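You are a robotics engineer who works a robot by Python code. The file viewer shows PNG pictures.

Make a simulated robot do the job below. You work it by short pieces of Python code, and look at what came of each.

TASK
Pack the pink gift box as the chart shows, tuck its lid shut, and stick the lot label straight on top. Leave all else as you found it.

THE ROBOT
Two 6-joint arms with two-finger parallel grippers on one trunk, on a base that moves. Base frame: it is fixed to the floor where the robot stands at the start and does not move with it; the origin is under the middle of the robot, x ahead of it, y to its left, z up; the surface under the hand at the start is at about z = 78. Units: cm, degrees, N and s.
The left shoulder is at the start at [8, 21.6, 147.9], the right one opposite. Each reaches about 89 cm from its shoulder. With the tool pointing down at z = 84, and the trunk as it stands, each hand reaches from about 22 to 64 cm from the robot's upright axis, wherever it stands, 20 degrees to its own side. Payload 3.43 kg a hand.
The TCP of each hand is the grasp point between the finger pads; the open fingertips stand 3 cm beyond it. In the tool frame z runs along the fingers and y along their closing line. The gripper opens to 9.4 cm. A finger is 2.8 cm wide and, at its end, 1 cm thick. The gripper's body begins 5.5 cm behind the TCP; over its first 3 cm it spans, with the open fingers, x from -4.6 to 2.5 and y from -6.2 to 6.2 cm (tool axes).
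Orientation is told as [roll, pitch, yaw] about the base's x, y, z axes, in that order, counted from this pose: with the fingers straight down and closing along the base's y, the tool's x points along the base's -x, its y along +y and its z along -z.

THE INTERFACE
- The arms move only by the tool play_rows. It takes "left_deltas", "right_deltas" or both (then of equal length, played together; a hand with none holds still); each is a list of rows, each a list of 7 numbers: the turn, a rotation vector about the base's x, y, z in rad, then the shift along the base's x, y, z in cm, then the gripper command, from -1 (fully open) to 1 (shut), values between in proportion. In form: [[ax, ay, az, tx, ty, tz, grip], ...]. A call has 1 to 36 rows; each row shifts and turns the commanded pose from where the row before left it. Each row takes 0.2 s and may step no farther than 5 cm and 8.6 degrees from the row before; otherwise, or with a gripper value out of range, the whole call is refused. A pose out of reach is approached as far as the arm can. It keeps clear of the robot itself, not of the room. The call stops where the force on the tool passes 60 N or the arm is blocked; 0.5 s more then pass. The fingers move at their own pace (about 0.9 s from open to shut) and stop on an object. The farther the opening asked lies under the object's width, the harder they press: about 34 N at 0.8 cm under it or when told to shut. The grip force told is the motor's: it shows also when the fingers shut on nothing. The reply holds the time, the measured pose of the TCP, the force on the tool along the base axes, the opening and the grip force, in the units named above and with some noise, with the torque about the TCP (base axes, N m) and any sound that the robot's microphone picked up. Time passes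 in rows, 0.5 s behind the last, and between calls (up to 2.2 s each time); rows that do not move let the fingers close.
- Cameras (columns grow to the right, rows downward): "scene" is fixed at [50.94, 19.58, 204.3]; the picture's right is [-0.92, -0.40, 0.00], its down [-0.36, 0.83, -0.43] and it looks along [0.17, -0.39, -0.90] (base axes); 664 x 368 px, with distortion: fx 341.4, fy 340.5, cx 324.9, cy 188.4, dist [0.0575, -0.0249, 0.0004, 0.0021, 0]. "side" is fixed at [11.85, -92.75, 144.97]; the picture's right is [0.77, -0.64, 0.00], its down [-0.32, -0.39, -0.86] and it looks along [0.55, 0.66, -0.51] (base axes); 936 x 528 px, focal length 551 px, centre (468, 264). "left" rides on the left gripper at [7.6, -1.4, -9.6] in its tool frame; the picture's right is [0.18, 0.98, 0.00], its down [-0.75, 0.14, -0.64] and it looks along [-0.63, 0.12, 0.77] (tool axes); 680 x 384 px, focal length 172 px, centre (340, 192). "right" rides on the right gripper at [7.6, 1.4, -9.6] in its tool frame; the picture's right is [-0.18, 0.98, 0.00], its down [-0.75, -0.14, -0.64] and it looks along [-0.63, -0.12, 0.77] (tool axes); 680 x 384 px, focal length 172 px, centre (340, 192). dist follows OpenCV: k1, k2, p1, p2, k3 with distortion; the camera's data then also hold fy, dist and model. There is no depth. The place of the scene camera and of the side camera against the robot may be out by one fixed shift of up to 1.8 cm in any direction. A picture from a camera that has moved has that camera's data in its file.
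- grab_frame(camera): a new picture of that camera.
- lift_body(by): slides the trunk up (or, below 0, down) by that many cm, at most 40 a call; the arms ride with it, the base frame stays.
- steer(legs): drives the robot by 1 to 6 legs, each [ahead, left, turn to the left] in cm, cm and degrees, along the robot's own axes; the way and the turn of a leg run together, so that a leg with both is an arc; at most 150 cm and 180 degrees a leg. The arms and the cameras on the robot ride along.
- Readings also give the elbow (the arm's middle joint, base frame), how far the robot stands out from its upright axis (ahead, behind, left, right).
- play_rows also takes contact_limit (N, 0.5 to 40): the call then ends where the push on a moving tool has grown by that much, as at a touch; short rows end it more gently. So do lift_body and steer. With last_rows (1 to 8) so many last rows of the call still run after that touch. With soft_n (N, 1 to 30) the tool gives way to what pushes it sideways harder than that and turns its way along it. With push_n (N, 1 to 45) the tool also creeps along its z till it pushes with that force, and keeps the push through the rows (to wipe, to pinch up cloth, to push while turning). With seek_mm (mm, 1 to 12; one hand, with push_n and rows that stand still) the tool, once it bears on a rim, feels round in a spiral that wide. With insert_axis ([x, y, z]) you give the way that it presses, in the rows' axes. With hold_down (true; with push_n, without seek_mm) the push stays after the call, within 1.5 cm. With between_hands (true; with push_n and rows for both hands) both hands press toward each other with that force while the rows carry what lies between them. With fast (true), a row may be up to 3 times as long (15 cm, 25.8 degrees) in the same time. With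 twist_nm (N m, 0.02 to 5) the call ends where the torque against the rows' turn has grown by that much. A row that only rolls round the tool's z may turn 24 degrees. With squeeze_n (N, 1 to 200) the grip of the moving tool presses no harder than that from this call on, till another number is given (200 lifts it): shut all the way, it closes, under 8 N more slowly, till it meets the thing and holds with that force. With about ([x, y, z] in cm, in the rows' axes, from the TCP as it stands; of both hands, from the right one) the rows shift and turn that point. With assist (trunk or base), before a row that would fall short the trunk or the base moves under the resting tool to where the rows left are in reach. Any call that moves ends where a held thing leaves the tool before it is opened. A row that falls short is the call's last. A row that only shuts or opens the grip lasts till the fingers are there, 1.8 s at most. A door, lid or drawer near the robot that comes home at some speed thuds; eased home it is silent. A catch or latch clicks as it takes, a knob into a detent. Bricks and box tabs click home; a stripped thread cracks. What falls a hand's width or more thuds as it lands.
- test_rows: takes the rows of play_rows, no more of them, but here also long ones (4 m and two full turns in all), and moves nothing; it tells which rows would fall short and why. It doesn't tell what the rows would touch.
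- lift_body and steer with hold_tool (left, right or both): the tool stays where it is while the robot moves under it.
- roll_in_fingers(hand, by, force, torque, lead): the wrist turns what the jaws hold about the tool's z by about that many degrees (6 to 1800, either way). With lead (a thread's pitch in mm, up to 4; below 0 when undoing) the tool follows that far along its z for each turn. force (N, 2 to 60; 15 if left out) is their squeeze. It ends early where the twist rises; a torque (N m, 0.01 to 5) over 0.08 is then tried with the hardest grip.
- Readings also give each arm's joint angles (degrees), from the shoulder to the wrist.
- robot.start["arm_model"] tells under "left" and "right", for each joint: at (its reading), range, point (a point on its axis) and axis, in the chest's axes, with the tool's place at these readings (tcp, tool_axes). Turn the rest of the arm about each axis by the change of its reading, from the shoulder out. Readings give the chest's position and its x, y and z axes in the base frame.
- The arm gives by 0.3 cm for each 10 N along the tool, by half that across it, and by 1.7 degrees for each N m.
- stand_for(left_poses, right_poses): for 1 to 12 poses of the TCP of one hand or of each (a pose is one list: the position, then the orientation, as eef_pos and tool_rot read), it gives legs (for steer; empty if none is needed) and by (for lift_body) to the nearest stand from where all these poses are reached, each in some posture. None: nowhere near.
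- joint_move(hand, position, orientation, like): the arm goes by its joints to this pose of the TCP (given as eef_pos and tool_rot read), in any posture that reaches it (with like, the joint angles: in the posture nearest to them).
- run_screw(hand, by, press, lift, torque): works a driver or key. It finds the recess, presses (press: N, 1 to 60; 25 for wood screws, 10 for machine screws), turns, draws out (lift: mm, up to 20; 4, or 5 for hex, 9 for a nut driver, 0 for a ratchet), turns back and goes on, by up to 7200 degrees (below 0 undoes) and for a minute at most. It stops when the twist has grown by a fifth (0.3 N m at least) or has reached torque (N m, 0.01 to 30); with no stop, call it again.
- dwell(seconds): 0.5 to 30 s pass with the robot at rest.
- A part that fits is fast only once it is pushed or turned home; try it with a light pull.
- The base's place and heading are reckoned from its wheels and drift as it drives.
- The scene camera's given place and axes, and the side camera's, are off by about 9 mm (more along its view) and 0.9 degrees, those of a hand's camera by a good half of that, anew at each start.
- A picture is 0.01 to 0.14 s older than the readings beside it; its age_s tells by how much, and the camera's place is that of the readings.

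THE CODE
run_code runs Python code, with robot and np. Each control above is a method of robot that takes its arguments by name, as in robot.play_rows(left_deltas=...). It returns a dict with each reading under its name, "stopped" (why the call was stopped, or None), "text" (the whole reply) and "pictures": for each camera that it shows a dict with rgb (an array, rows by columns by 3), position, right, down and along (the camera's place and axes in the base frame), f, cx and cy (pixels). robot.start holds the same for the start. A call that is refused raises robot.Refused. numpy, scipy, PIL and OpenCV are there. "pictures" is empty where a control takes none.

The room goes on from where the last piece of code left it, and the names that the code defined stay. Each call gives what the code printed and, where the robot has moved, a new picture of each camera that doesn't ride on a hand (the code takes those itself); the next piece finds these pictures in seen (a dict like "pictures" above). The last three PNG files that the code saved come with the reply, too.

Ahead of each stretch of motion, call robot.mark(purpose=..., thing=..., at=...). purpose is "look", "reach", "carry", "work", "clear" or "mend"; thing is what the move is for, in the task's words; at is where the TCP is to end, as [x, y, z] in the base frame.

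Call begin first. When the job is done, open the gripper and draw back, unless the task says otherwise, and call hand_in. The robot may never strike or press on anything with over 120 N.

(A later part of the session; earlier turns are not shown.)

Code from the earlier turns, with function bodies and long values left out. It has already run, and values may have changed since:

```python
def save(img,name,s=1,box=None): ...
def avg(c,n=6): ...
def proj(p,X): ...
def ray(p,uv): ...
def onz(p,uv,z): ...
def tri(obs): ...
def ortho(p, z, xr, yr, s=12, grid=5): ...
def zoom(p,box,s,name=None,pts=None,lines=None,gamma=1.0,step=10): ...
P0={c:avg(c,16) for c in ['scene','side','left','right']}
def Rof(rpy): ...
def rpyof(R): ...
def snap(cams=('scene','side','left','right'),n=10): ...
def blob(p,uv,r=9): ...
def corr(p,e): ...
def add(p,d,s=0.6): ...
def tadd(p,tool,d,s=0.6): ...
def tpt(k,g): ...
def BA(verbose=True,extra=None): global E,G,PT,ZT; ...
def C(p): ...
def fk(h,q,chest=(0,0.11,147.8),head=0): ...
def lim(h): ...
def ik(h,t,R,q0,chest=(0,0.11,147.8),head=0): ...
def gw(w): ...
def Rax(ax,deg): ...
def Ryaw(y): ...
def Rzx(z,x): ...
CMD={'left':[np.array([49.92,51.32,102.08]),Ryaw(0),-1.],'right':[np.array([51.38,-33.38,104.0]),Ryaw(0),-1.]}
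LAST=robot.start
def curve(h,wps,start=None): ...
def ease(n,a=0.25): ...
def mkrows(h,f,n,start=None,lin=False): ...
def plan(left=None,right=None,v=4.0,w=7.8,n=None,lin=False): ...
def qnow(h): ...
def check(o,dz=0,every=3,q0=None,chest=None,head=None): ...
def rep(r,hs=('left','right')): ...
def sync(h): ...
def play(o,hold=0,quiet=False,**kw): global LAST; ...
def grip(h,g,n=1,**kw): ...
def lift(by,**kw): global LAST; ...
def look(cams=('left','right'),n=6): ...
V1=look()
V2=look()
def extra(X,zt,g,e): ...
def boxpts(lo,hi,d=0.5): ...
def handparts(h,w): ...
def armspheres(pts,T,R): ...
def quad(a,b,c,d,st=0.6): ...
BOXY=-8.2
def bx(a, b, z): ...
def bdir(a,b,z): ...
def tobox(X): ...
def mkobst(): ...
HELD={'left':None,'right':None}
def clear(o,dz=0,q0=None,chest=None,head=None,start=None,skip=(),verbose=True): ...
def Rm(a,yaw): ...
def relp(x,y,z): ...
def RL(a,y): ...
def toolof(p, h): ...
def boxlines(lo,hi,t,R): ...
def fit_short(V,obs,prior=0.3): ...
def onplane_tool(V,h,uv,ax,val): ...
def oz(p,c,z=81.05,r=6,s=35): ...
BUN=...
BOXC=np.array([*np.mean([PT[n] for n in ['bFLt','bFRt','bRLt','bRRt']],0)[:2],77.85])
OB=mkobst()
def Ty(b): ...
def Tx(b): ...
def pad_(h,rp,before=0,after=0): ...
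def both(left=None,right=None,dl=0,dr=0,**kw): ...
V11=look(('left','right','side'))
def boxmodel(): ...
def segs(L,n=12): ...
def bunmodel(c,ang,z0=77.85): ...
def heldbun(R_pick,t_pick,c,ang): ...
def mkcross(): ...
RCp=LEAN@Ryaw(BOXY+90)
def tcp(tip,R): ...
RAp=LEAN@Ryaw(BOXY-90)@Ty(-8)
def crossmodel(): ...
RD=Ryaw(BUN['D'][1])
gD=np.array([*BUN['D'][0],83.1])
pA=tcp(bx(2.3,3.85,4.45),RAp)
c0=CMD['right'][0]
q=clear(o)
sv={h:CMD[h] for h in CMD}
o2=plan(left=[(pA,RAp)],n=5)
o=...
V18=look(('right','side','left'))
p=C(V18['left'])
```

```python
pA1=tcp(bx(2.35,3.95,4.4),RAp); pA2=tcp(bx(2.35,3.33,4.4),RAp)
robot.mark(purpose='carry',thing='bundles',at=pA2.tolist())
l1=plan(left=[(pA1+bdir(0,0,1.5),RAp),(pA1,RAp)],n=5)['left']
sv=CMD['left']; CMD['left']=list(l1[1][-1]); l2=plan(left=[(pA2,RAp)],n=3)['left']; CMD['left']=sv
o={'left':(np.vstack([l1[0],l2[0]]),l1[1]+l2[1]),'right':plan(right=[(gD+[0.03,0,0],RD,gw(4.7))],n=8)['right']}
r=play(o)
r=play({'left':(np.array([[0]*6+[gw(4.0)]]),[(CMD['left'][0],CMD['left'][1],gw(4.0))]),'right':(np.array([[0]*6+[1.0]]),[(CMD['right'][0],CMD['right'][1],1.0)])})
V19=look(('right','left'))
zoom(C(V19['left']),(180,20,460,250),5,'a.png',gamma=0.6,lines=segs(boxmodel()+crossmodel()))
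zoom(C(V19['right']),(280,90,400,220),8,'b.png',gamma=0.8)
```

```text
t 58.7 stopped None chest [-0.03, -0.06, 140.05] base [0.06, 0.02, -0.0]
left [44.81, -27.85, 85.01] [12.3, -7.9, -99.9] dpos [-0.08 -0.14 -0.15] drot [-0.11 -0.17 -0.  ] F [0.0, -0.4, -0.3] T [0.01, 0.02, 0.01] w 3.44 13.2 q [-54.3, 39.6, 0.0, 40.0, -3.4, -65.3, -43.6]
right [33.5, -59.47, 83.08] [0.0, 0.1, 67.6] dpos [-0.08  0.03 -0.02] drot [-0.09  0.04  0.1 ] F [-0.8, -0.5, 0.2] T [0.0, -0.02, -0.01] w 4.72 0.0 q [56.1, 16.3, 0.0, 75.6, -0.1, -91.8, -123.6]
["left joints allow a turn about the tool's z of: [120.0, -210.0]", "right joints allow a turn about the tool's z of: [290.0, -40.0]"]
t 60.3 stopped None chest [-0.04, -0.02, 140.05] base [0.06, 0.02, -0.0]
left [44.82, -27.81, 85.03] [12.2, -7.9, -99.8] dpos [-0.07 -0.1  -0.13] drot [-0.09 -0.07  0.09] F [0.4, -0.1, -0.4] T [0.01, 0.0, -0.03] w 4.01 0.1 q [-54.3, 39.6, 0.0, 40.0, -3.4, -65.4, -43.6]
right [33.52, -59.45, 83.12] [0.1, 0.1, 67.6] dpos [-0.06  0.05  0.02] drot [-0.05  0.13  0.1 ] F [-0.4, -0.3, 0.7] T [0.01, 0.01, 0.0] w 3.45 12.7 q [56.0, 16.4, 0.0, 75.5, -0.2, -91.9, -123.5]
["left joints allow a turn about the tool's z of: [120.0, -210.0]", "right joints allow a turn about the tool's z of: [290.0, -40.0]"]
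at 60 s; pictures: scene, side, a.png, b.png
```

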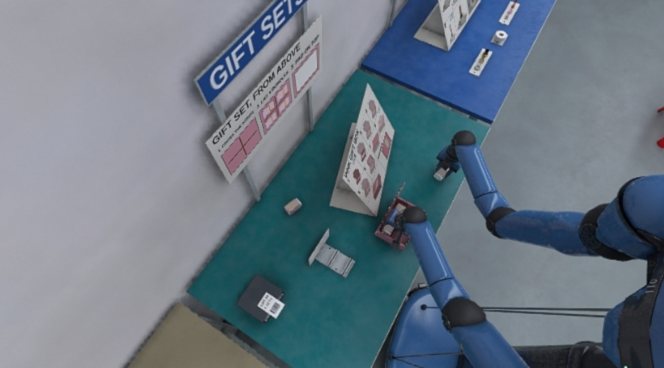

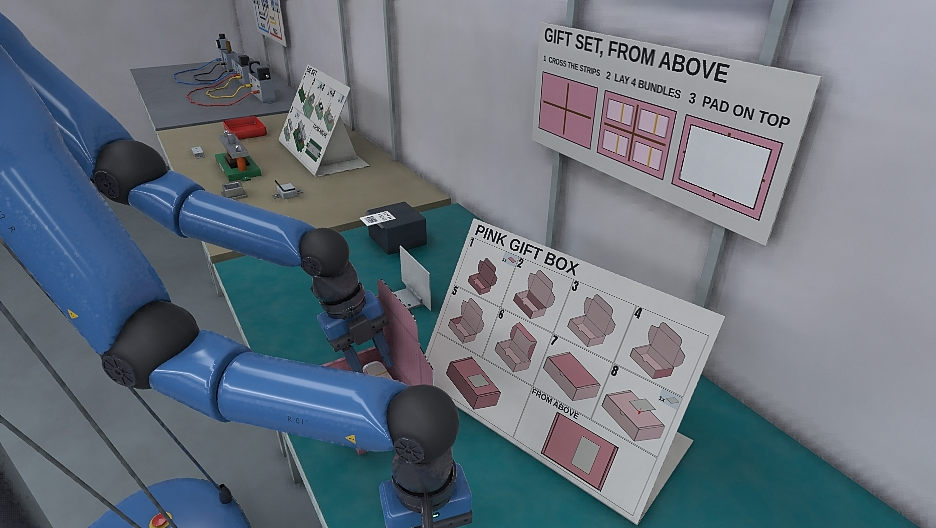

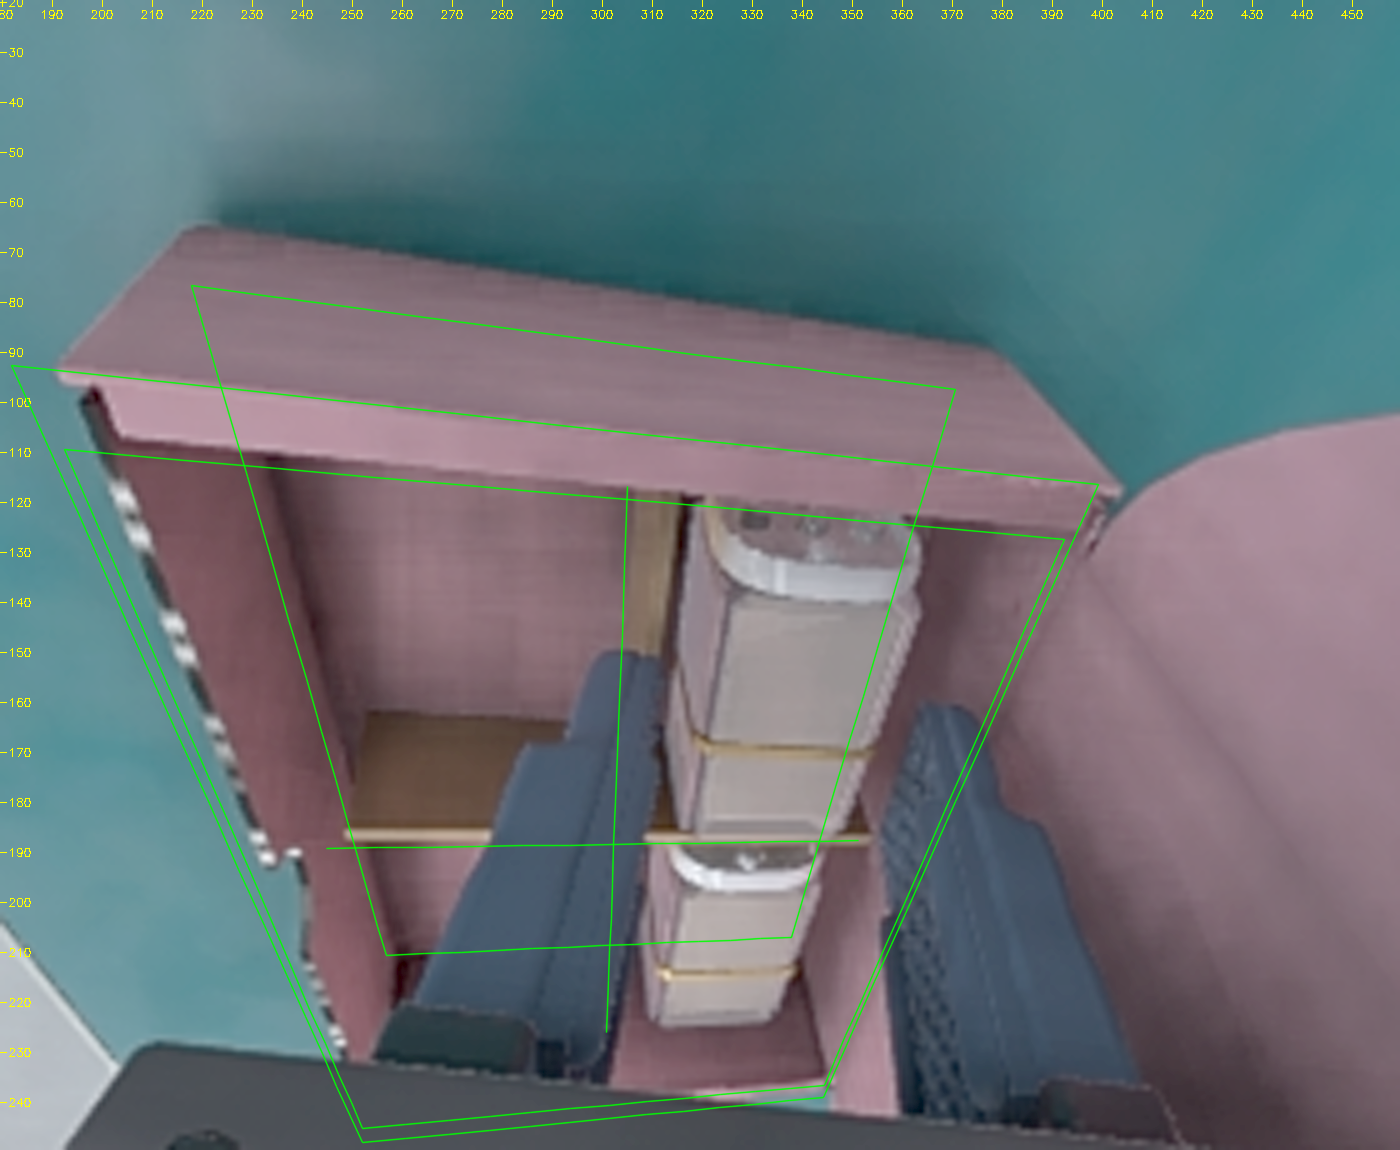

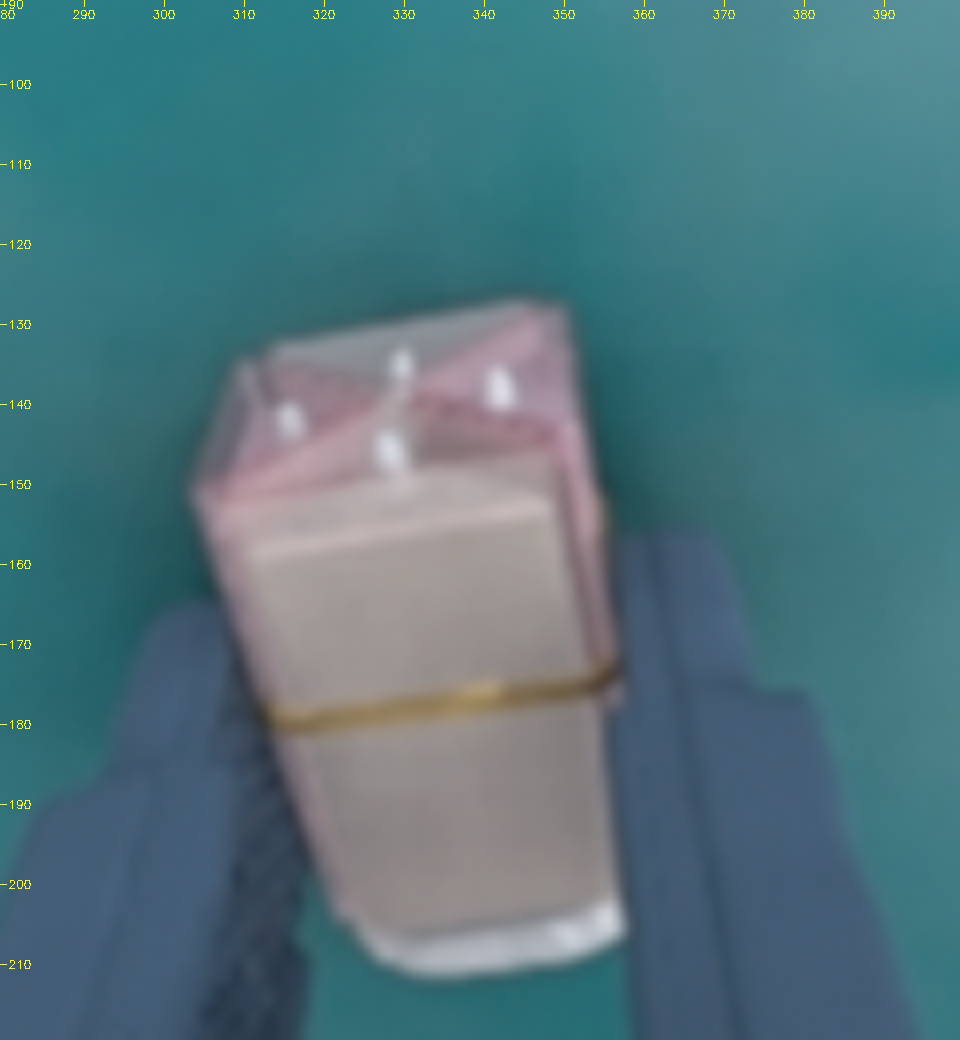

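```python
sc,sd=C(P0['scene']),C(P0['side'])
print('right anchor',tri([(sc,(423.5,306.5)),(C(V1['right']),(178,132))]))
print('left anchor',tri([(sd,(225,492)),(C(V2['left']),(141,53))]))
print('centre anchor',tri([(sc,(391,357)),(C(V1['right']),(127,60))]))
def line3(obs):
    N=[];d=[]
    for p,a,b in obs:
        n=np.cross(ray(p,a),ray(p,b)); n/=np.linalg.norm(n); N.append(n); d.append(n@p['position'])
    N=np.array(N); d=np.array(d)
    return lambda z:np.r_[np.linalg.lstsq(N[:,:2],d-N[:,2]*z,rcond=None)[0],z]
f=line3([(sd,(225,492),(0,222)),(C(V2['left']),(141,53),(0,68))]); print(f(25),f(76),f(120))
f=line3([(sd,(178,528),(0,288)),(sc,(391,357),(640,341))]); print(f(25),f(76),f(120))
print('table edge',onz(sd,(213,263),77.85),onz(sd,(326,528),77.85),onz(sc,(445,214.5),77.85))
print(robot.stand_for(right_poses=[[83.7,-21.55,83.1,0,0,65]]))
```

```text
right anchor (array([24.02, -7.38, 71.5 ]), [array([ 0.3, -0.5]), array([-0.5, -1. ])])
left anchor (array([13.56, 10.12, 45.6 ]), [array([-56.3, -23.1]), array([65.2, 35.8])])
centre anchor (array([27.98,  9.23, 70.73]), [array([ 8.2, -9.9]), array([-16.8, -33.7])])
[21.79 21.57 25.  ] [11.6  17.77 76.  ] [  2.82  14.49 120.  ]
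[11.76  5.47 25.  ] [ 6.25  1.01 76.  ] [  1.5   -2.84 120.  ]
table edge [38.06 32.78 77.85] [ 26.3  -46.16  77.85] [ 27.29 -42.54  77.85]
{'stopped': None, 'text': 'legs: [[15.0, 0.0, 0.0], [0.0, 0.0, 15.0]]\nby: -20.0', 'legs': [[15.0, 0.0, 0.0], [0.0, 0.0, 15.0]], 'by': -20.0, 'pictures': {}}
at 60 s; pictures: scene, side
```

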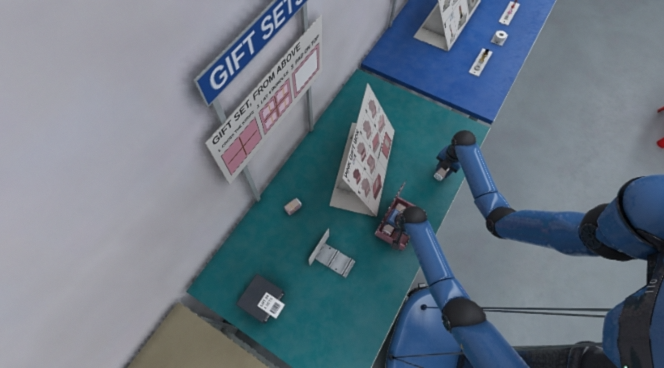

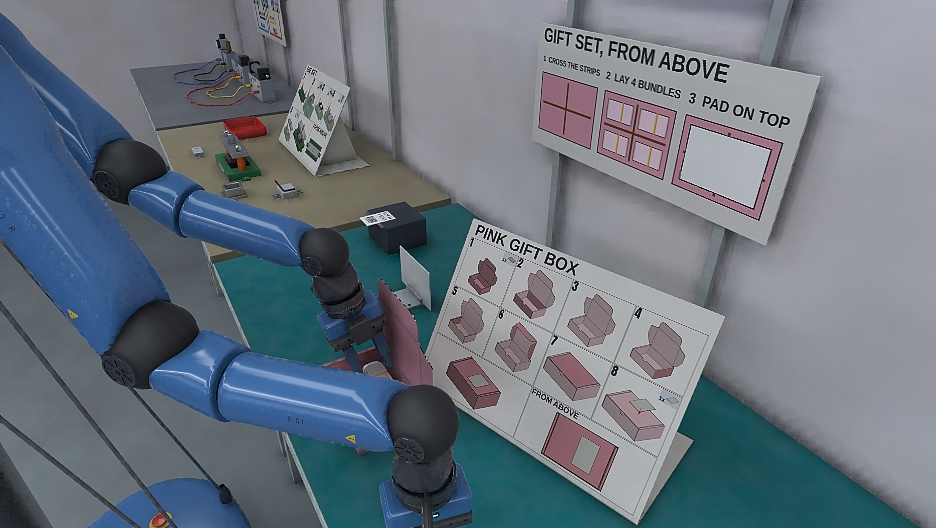

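```python
save(np.hstack([ortho(sc,15,(-30,55),(-50,50),7,grid=10),ortho(C(V2['left']),15,(-30,55),(-50,50),7,grid=10)]),'a.png')
save(np.hstack([ortho(sd,15,(-30,55),(-50,50),7,grid=10),ortho(C(V11['left']),15,(-30,55),(-50,50),7,grid=10)]),'b.png')
save(np.hstack([zoom(V1['right'],(0,0,220,230),3,gamma=0.6,step=20),zoom(V2['left'],(0,0,250,230),3,gamma=0.6,step=20)]),'c.png')
```

```text
at 60 s; pictures: a.png, b.png, c.png
```

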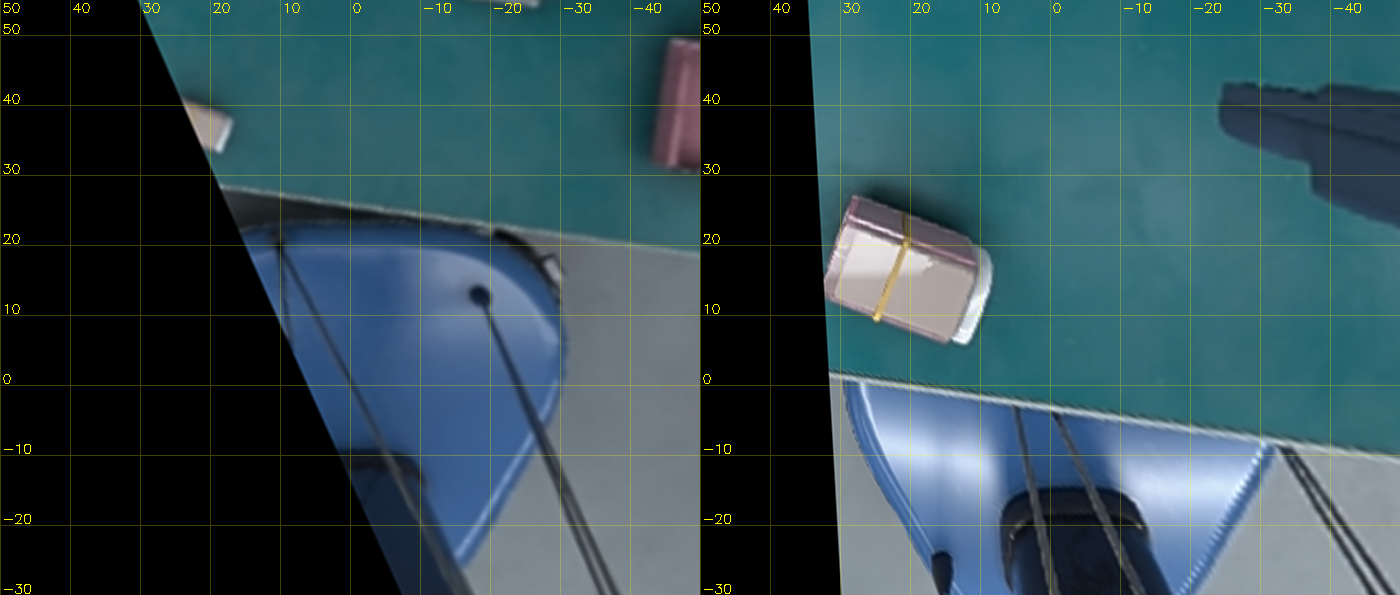

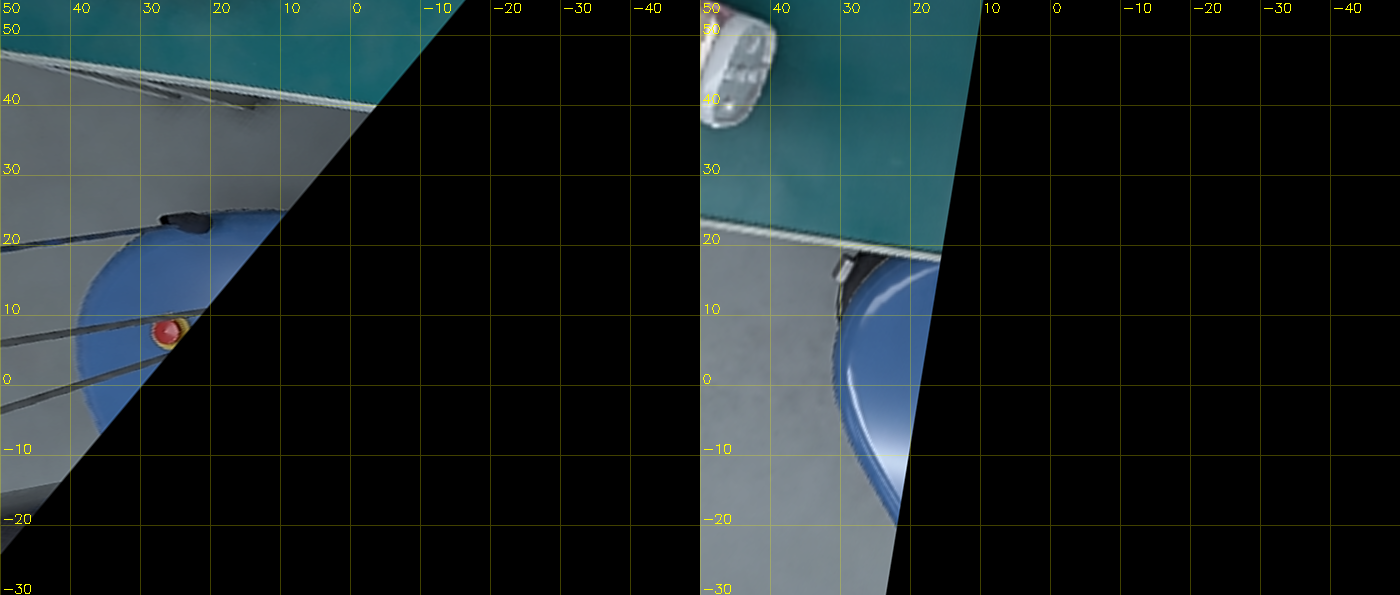

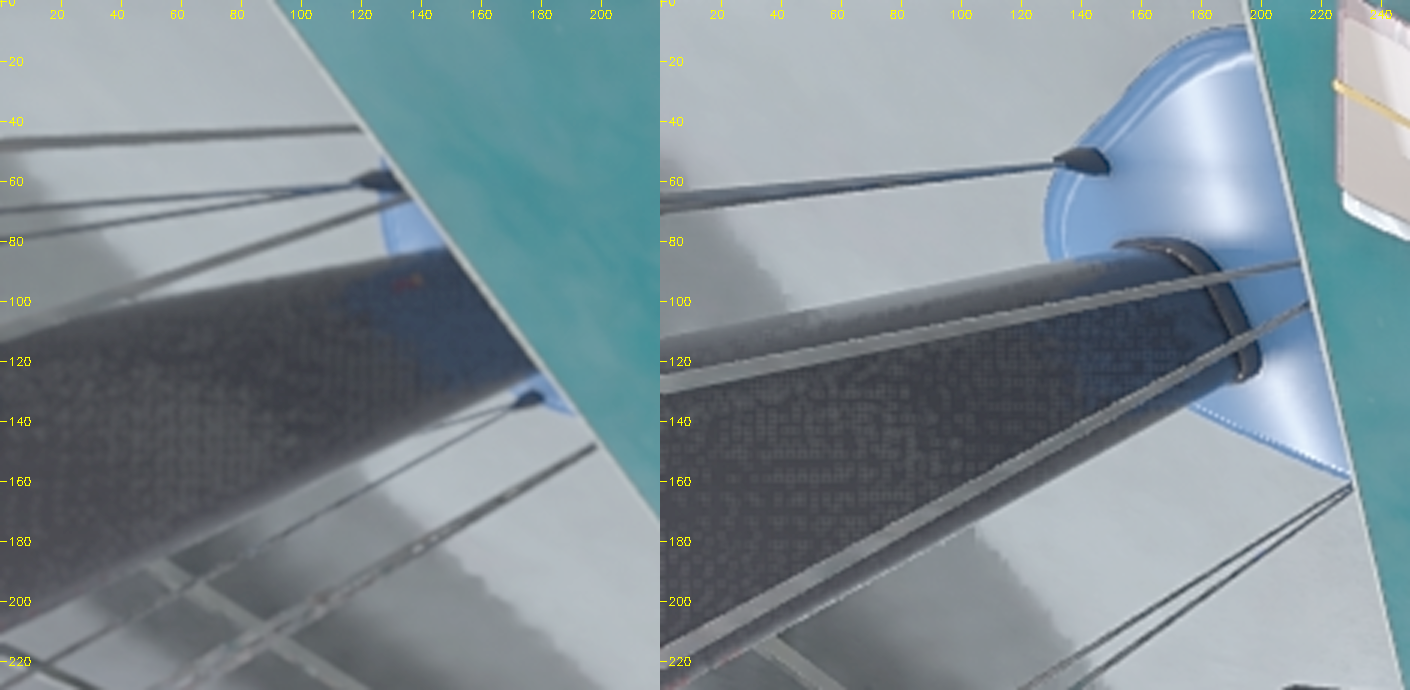

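```python
HELD['left']=None; HELD['right']=heldbun(RD,CMD['right'][0],*BUN['D'])
BM=np.stack([bdir(1,0,0),bdir(0,1,0),bdir(0,0,1)])
OB['bunA']=boxpts((1.0,0.3,0.2),(4.5,6.5,3.6),0.3)@BM+BOXC
RDp=Ryaw(BOXY+90); pD=tcp(bx(-2.2,-3.7,3.75),RDp)
c0=CMD['left'][0]
RLpark=Rax([0,1,0],-20)@Ryaw(-45)
o=both(left=[(c0+bdir(-0.6,0.2,3.0),RAp,gw(4.0)),(bx(-4,13,13),Rax(bdir(0,1,0),-14)@Ryaw(-88)@Ty(-6)),((39,0,95),Rax([0,1,0],-18)@Ryaw(-62)),((38,17,99),RLpark)],
       right=[(gD+[0,0,3.5],Ryaw(68)),(bx(-4,-16,11.5),Ryaw(75)),(bx(-2.4,-5.5,11.6),Ryaw(81)),(pD+[0,0,4.2],RDp),(pD+[0,0,2.4],RDp)],dr=2,v=3.5)
q=clear(o)
print(robot.test_rows(left_deltas=o['left'][0].tolist(),right_deltas=o['right'][0].tolist())['text'])
```

```text
21 rows {'left/-dq': (-11.0, 5), 'left/fing/lid': (0.4, 0), 'left/body/lid': (0.5, 0), 'left/arm/lid': (3.0, 0), 'left/fing/walls': (0.6, 0), 'left/fing/cross': (0.9, 0), 'left/fing/bunC': (2.8, 0), 'left/fing/bunA': (1.0, 0), 'left/fing/table': (4.1, 0), 'right/-dq': (-4.6, 8), 'right/body/lid': (3.2, 17), 'right/arm/lid': (4.4, 20), 'right/fing/walls': (2.5, 20), 'right/held/walls': (1.0, 20), 'right/fing/cross': (2.9, 20), 'right/held/cross': (0.7, 20), 'right/fing/bunC': (3.2, 20), 'right/held/bunC': (1.4, 20), 'right/fing/bunA': (4.2, 20), 'right/held/bunA': (1.8, 20), 'right/fing/table': (2.2, 1), 'right/held/table': (-0.1, 0)} {'left': [-11.0, -14.0, 137.0, -4.0, -103.0, -35.0], 'right': [22.0, -1.0, 105.0, -0.0, -103.0, -104.0]}
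every row is in reach
at 60 s; pictures: scene, side
```

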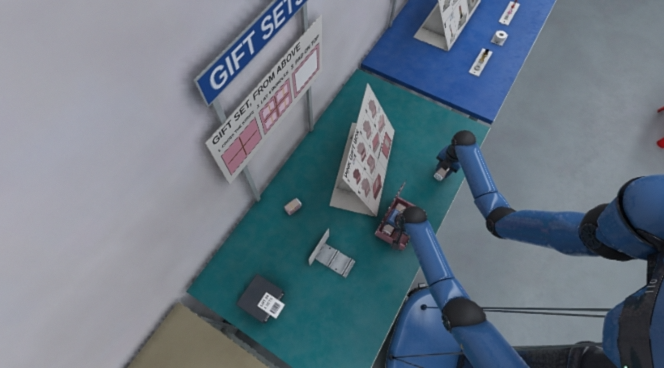

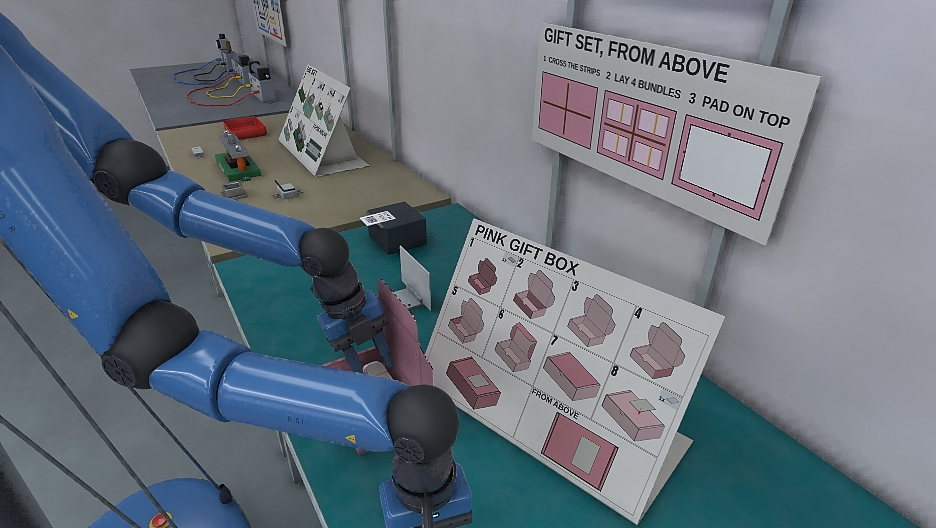

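```python
o=both(left=[(c0+bdir(-0.6,0.2,3.0),RAp,gw(4.0)),(bx(-3.5,13,13),Rax(bdir(0,1,0),-14)@Ryaw(-88)@Ty(-6)),((41,-1,94),Rax([0,1,0],-18)@Ryaw(-62)),((42,15,97),RLpark)],
       right=[(gD+[0,0,3.5],Ryaw(68)),(bx(-4,-16,11.5),Ryaw(75)),(bx(-2.4,-5.5,11.6),Ryaw(81)),(pD+[0,0,4.2],RDp),(pD+[0,0,2.4],RDp)],dr=2,v=3.7)
robot.mark(purpose='carry',thing='bundles',at=pD.tolist())
r=play(o)
V20=look(('right','side'))
zoom(C(V20['right']),(170,20,450,250),5,'a.png',gamma=0.6,lines=segs(boxmodel()+crossmodel())); zoom(C(V20['side']),(290,280,460,465),6,'b.png',lines=boxmodel()[:4])
```

```text
t 64.6 stopped None chest [-0.06, -0.01, 140.05] base [0.06, 0.02, -0.0]
left [41.88, 14.98, 97.08] [14.5, -14.3, -46.6] dpos [-0.12 -0.02  0.08] drot [-0.18 -0.26  0.2 ] F [0.2, 0.8, 0.1] T [-0.01, -0.02, 0.01] w 4.01 0.2 q [-13.8, -8.7, 0.0, 128.8, -4.8, -100.2, -32.7]
right [39.8, -34.45, 87.09] [-0.1, 0.1, 81.4] dpos [-0.13  0.07  0.09] drot [-0.11 -0.08 -0.4 ] F [-0.2, -1.1, -0.4] T [0.0, 0.0, -0.01] w 3.44 12.6 q [22.2, -1.8, 0.0, 105.4, -0.1, -103.5, -103.7]
["left joints allow a turn about the tool's z of: [140.0, -200.0]", "right joints allow a turn about the tool's z of: [270.0, -60.0]"]
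at 65 s; pictures: scene, side, a.png, b.png
```

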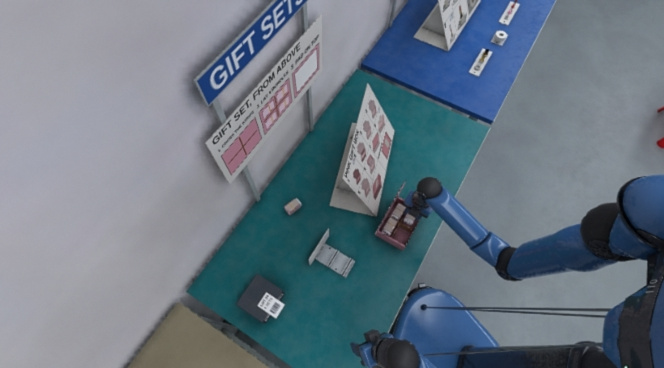

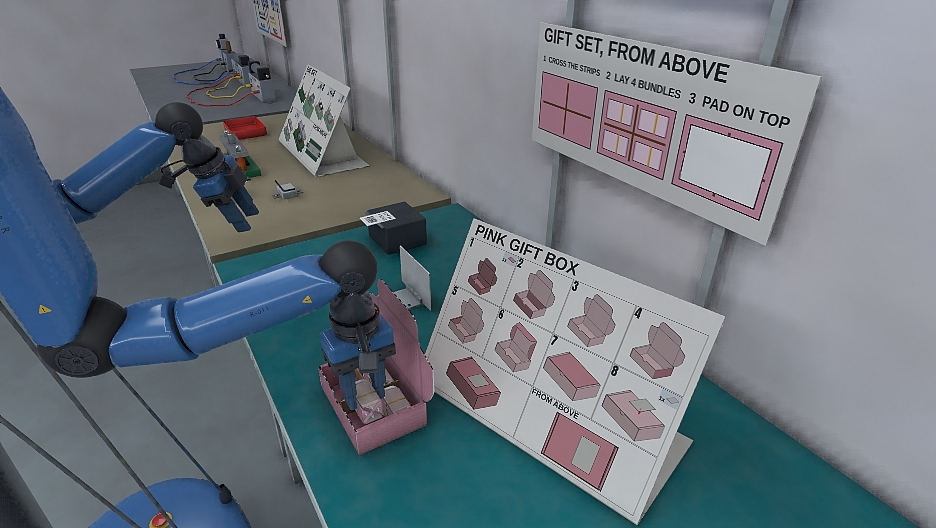

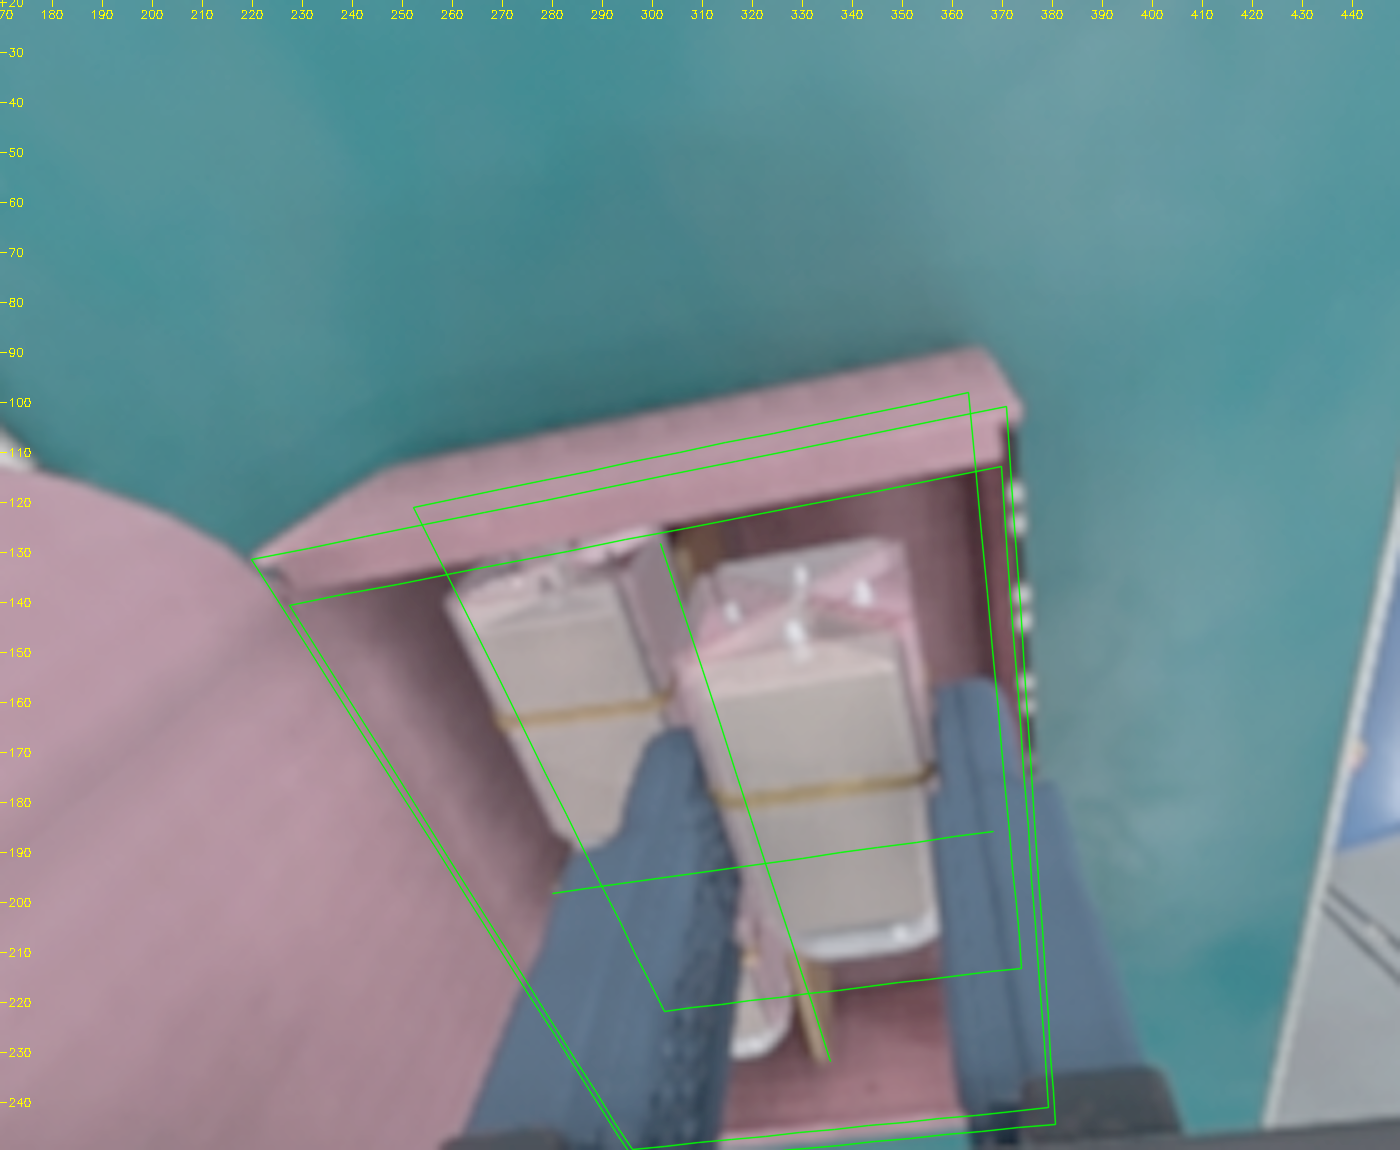

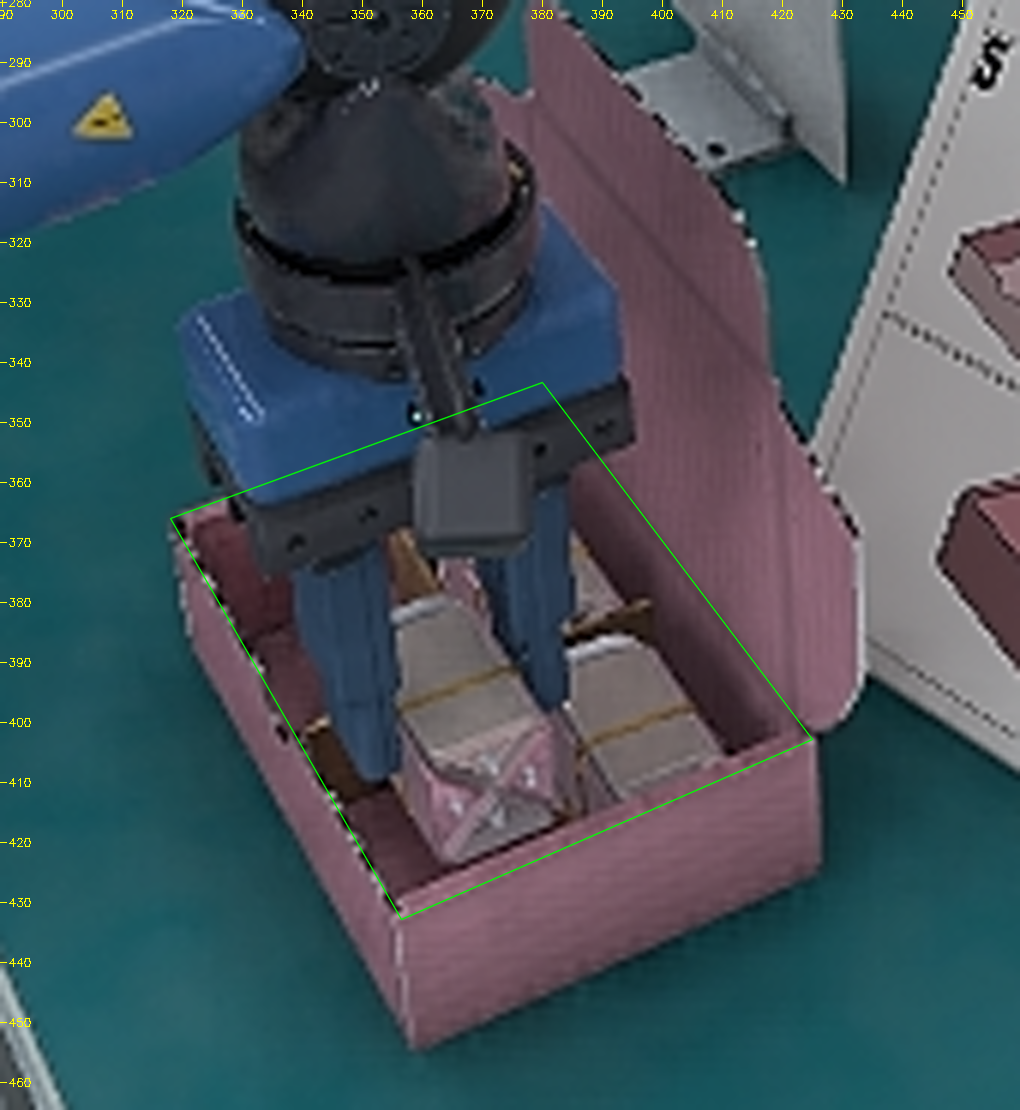

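```python
pD=tcp(bx(-2.27,-3.72,3.72),RDp)
robot.mark(purpose='carry',thing='bundles',at=pD.tolist())
r=play(plan(right=[(pD+[0,0,1.6],RDp),(pD,RDp)],v=0.7),contact_limit=3)
r=grip('right',gw(3.95))
V21=look(('right','side'))
zoom(C(V21['right']),(170,20,450,250),5,'a.png',gamma=0.6,lines=segs(boxmodel()+crossmodel())); zoom(C(V21['side']),(290,280,460,465),6,'b.png')
```

```text
t 66.3 stopped None chest [-0.04, -0.01, 140.05] base [0.06, 0.02, -0.0]
right [39.61, -34.57, 84.6] [0.0, 0.1, 81.4] dpos [-0.25 -0.04  0.03] drot [-0.1   0.01 -0.4 ] F [-1.0, -0.5, -0.9] T [-0.01, 0.0, -0.01] w 3.44 12.5 q [22.3, -2.3, 0.0, 101.6, -0.1, -99.2, -103.9]
["right joints allow a turn about the tool's z of: [270.0, -60.0]"]
t 67.8 stopped None chest [-0.04, -0.01, 140.05] base [0.06, 0.02, -0.0]
right [39.66, -34.63, 84.63] [0.0, 0.1, 81.4] dpos [-0.2  -0.1   0.06] drot [-0.1   0.01 -0.4 ] F [0.0, 0.7, 0.8] T [0.04, -0.01, 0.01] w 4.05 0.1 q [22.4, -2.3, 0.0, 101.7, -0.1, -99.3, -103.9]
["right joints allow a turn about the tool's z of: [270.0, -60.0]"]
at 68 s; pictures: scene, side, a.png, b.png
```

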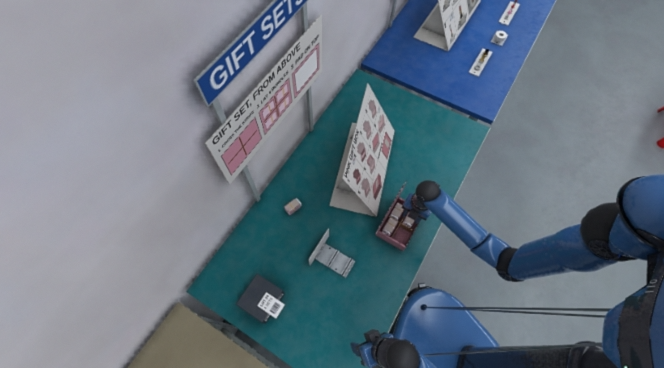

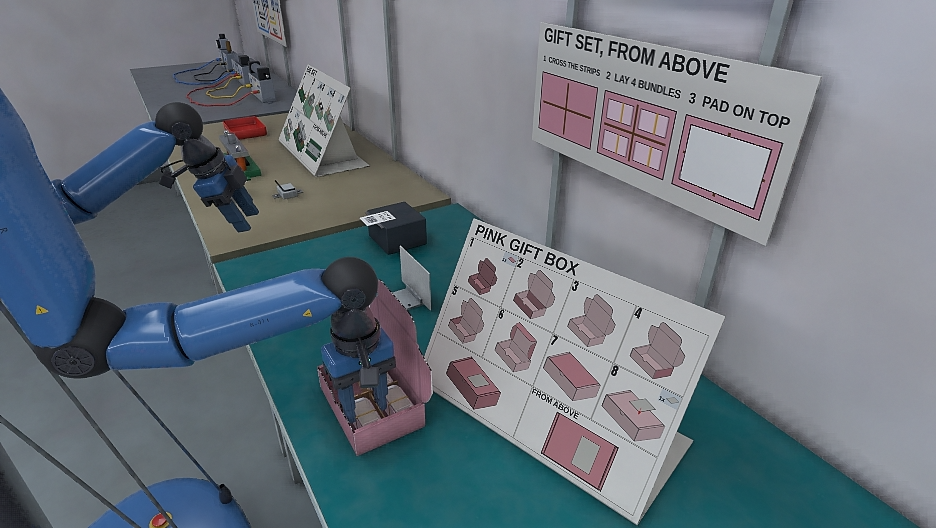

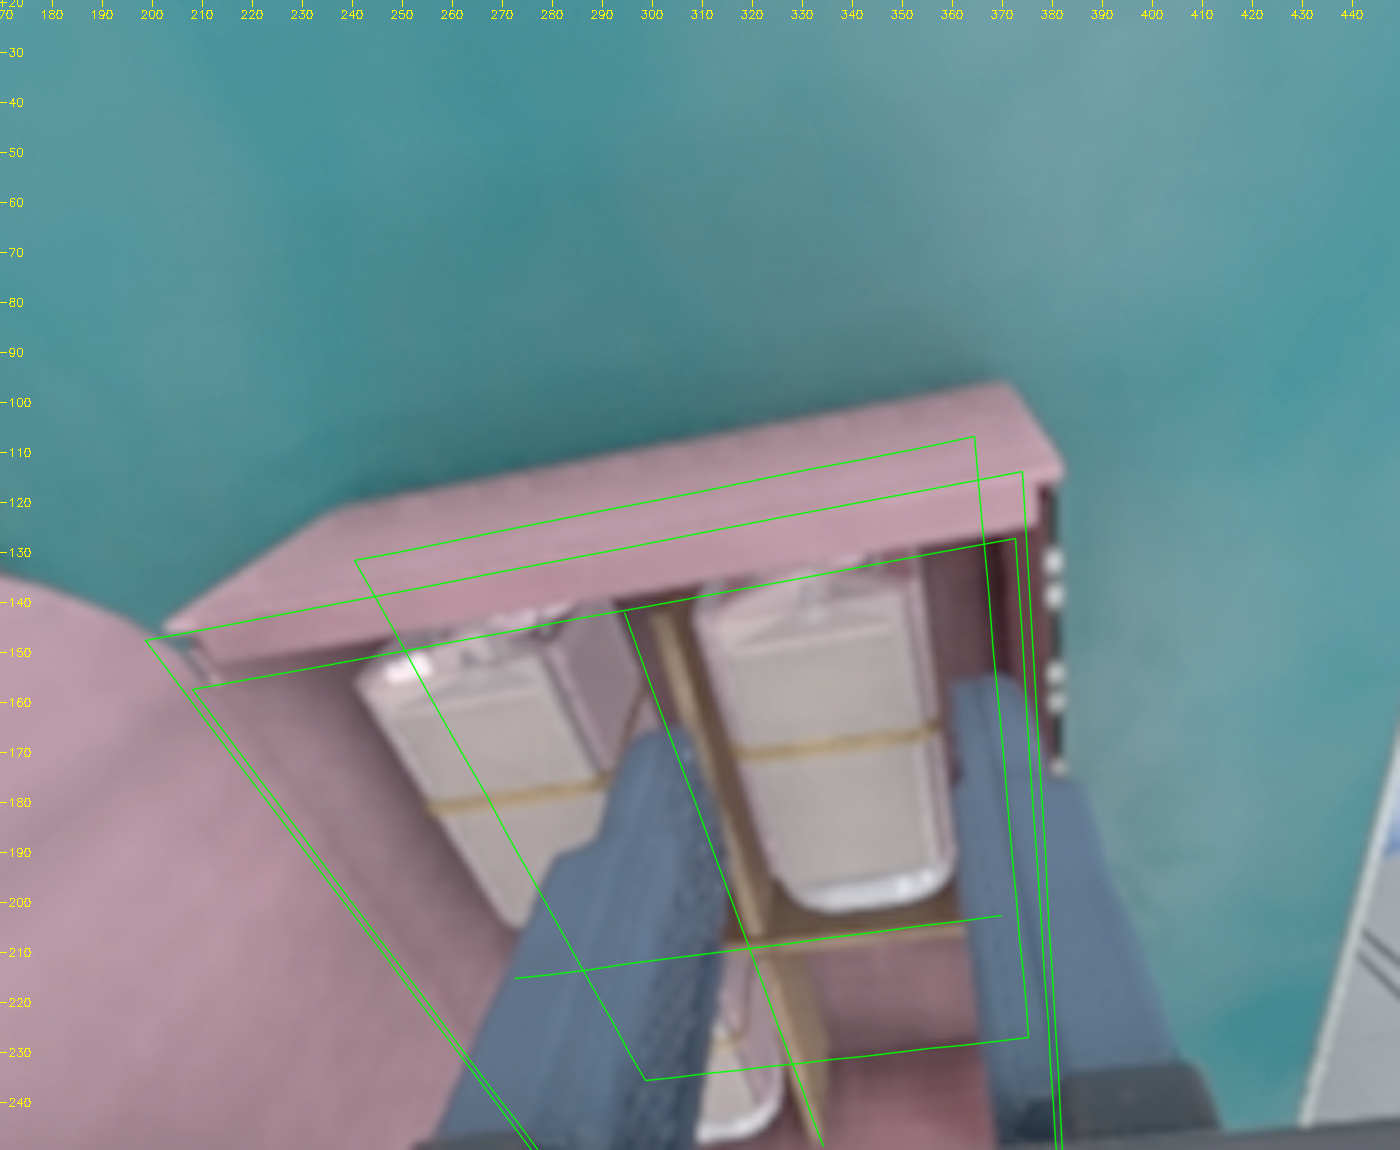

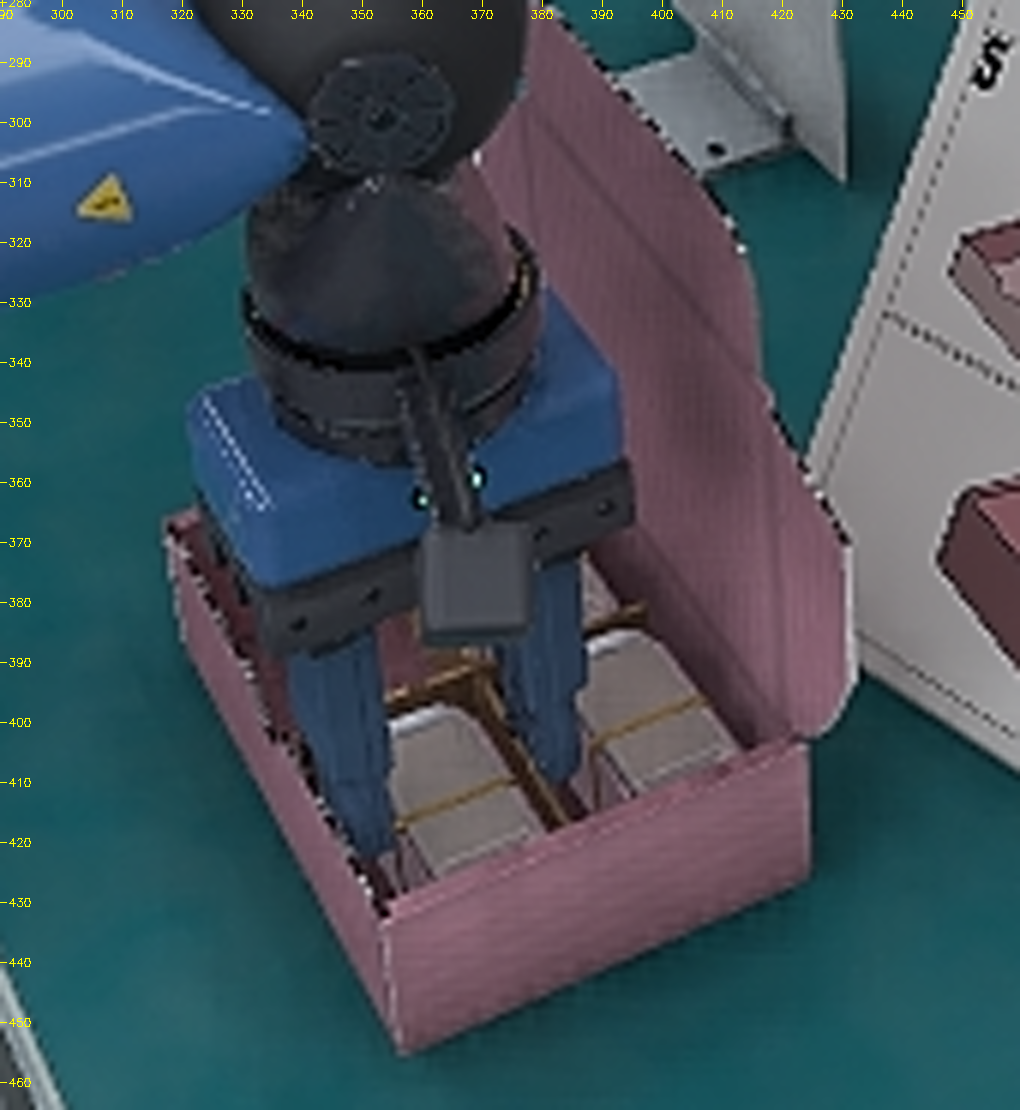

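```python
HELD['right']=None
CMD['right'][0]=CMD['right'][0]+[-0.17,-0.03,0.04]; CMD['right'][1]=Rax([0,0,1],-0.35)@CMD['right'][1]
OB['bunD']=boxpts((-4.2,-6.8,0.2),(-0.7,-0.6,3.6),0.3)@BM+BOXC
c0=CMD['right'][0]; RBk=Ryaw(65); gB=np.array([*BUN['B'][0],83.1])
pre=np.array([64,-16,99.])
o=plan(right=[(c0+bdir(0.2,0,2.6),RDp,gw(3.95)),(bx(-2.2,3,12),Rax([0,1,0],-4)@Ryaw(79),gw(4.5)),((46,-16,94),Rax([0,1,0],-9)@Ryaw(74),gw(5.4)),((56,-14,98),Rax([0,1,0],-4)@Ryaw(69)),(pre,RBk)])
q=clear(o); print(robot.test_rows(right_deltas=o['right'][0].tolist())['text'])
# the ride, simulated
sv={h:CMD[h] for h in CMD}
ch0=np.array(LAST['chest position'])
for dx,dz in [(4,0),(8,0),(12,0),(16.5,0),(16.5,-6)]:
    d=np.array([dx,0,dz]); CMD['right']=[pre+d,RBk,gw(5.4)]; CMD['left']=[sv['left'][0]+d,sv['left'][1],sv['left'][2]]
    clear({h:(np.zeros((1,7)),[tuple(CMD[h])]) for h in CMD},chest=ch0+d,q0=q)
o2=plan(right=[(gB+[0,0,4.5],RBk),(gB,RBk)]); clear(o2,chest=ch0+d,q0=q)
CMD.update(sv)
```

```text
17 rows {'left/-dq': (-0.8, 0), 'right/-dq': (-7.7, 12), 'right/jointmargin': (3.0, 11), 'right/fing/lid': (1.7, 8), 'right/body/lid': (3.2, 2), 'right/arm/lid': (4.5, 1), 'right/fing/walls': (0.2, 0), 'right/fing/cross': (1.1, 0), 'right/fing/bunC': (0.9, 0), 'right/fing/bunA': (2.9, 0), 'right/fing/bunD': (0.9, 0), 'right/fing/table': (4.4, 0)} {'right': [-6.0, 37.0, 70.0, 0.0, -107.0, -59.0]}
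every row is in reach
1 rows {'left/-dq': (-0.0, 0), 'right/-dq': (-0.0, 0)} {'left': [-14.0, -8.0, 128.0, -5.0, -100.0, -33.0], 'right': [-6.0, 37.0, 70.0, 0.0, -107.0, -59.0]}
1 rows {'left/-dq': (-0.0, 0), 'right/-dq': (-0.0, 0), 'right/body/chart': (4.8, 0)} {'left': [-14.0, -8.0, 128.0, -5.0, -100.0, -33.0], 'right': [-6.0, 37.0, 70.0, 0.0, -107.0, -59.0]}
1 rows {'left/-dq': (-0.0, 0), 'right/-dq': (-0.0, 0)} {'left': [-14.0, -8.0, 128.0, -5.0, -100.0, -33.0], 'right': [-6.0, 37.0, 70.0, 0.0, -107.0, -59.0]}
1 rows {'left/-dq': (-0.0, 0), 'right/-dq': (-0.0, 0)} {'left': [-14.0, -8.0, 128.0, -5.0, -100.0, -33.0], 'right': [-6.0, 37.0, 70.0, 0.0, -107.0, -59.0]}
1 rows {'left/-dq': (-0.0, 0), 'right/-dq': (-0.0, 0)} {'left': [-14.0, -8.0, 128.0, -5.0, -100.0, -33.0], 'right': [-6.0, 37.0, 70.0, 0.0, -107.0, -59.0]}
5 rows {'left/-dq': (-0.0, 0), 'right/-dq': (-8.6, 1), 'right/arm/chart': (3.3, 4), 'right/fing/table': (2.2, 4)} {'right': [-0.0, 45.0, 39.0, 0.0, -83.0, -65.0]}
at 68 s; pictures: scene, side
```

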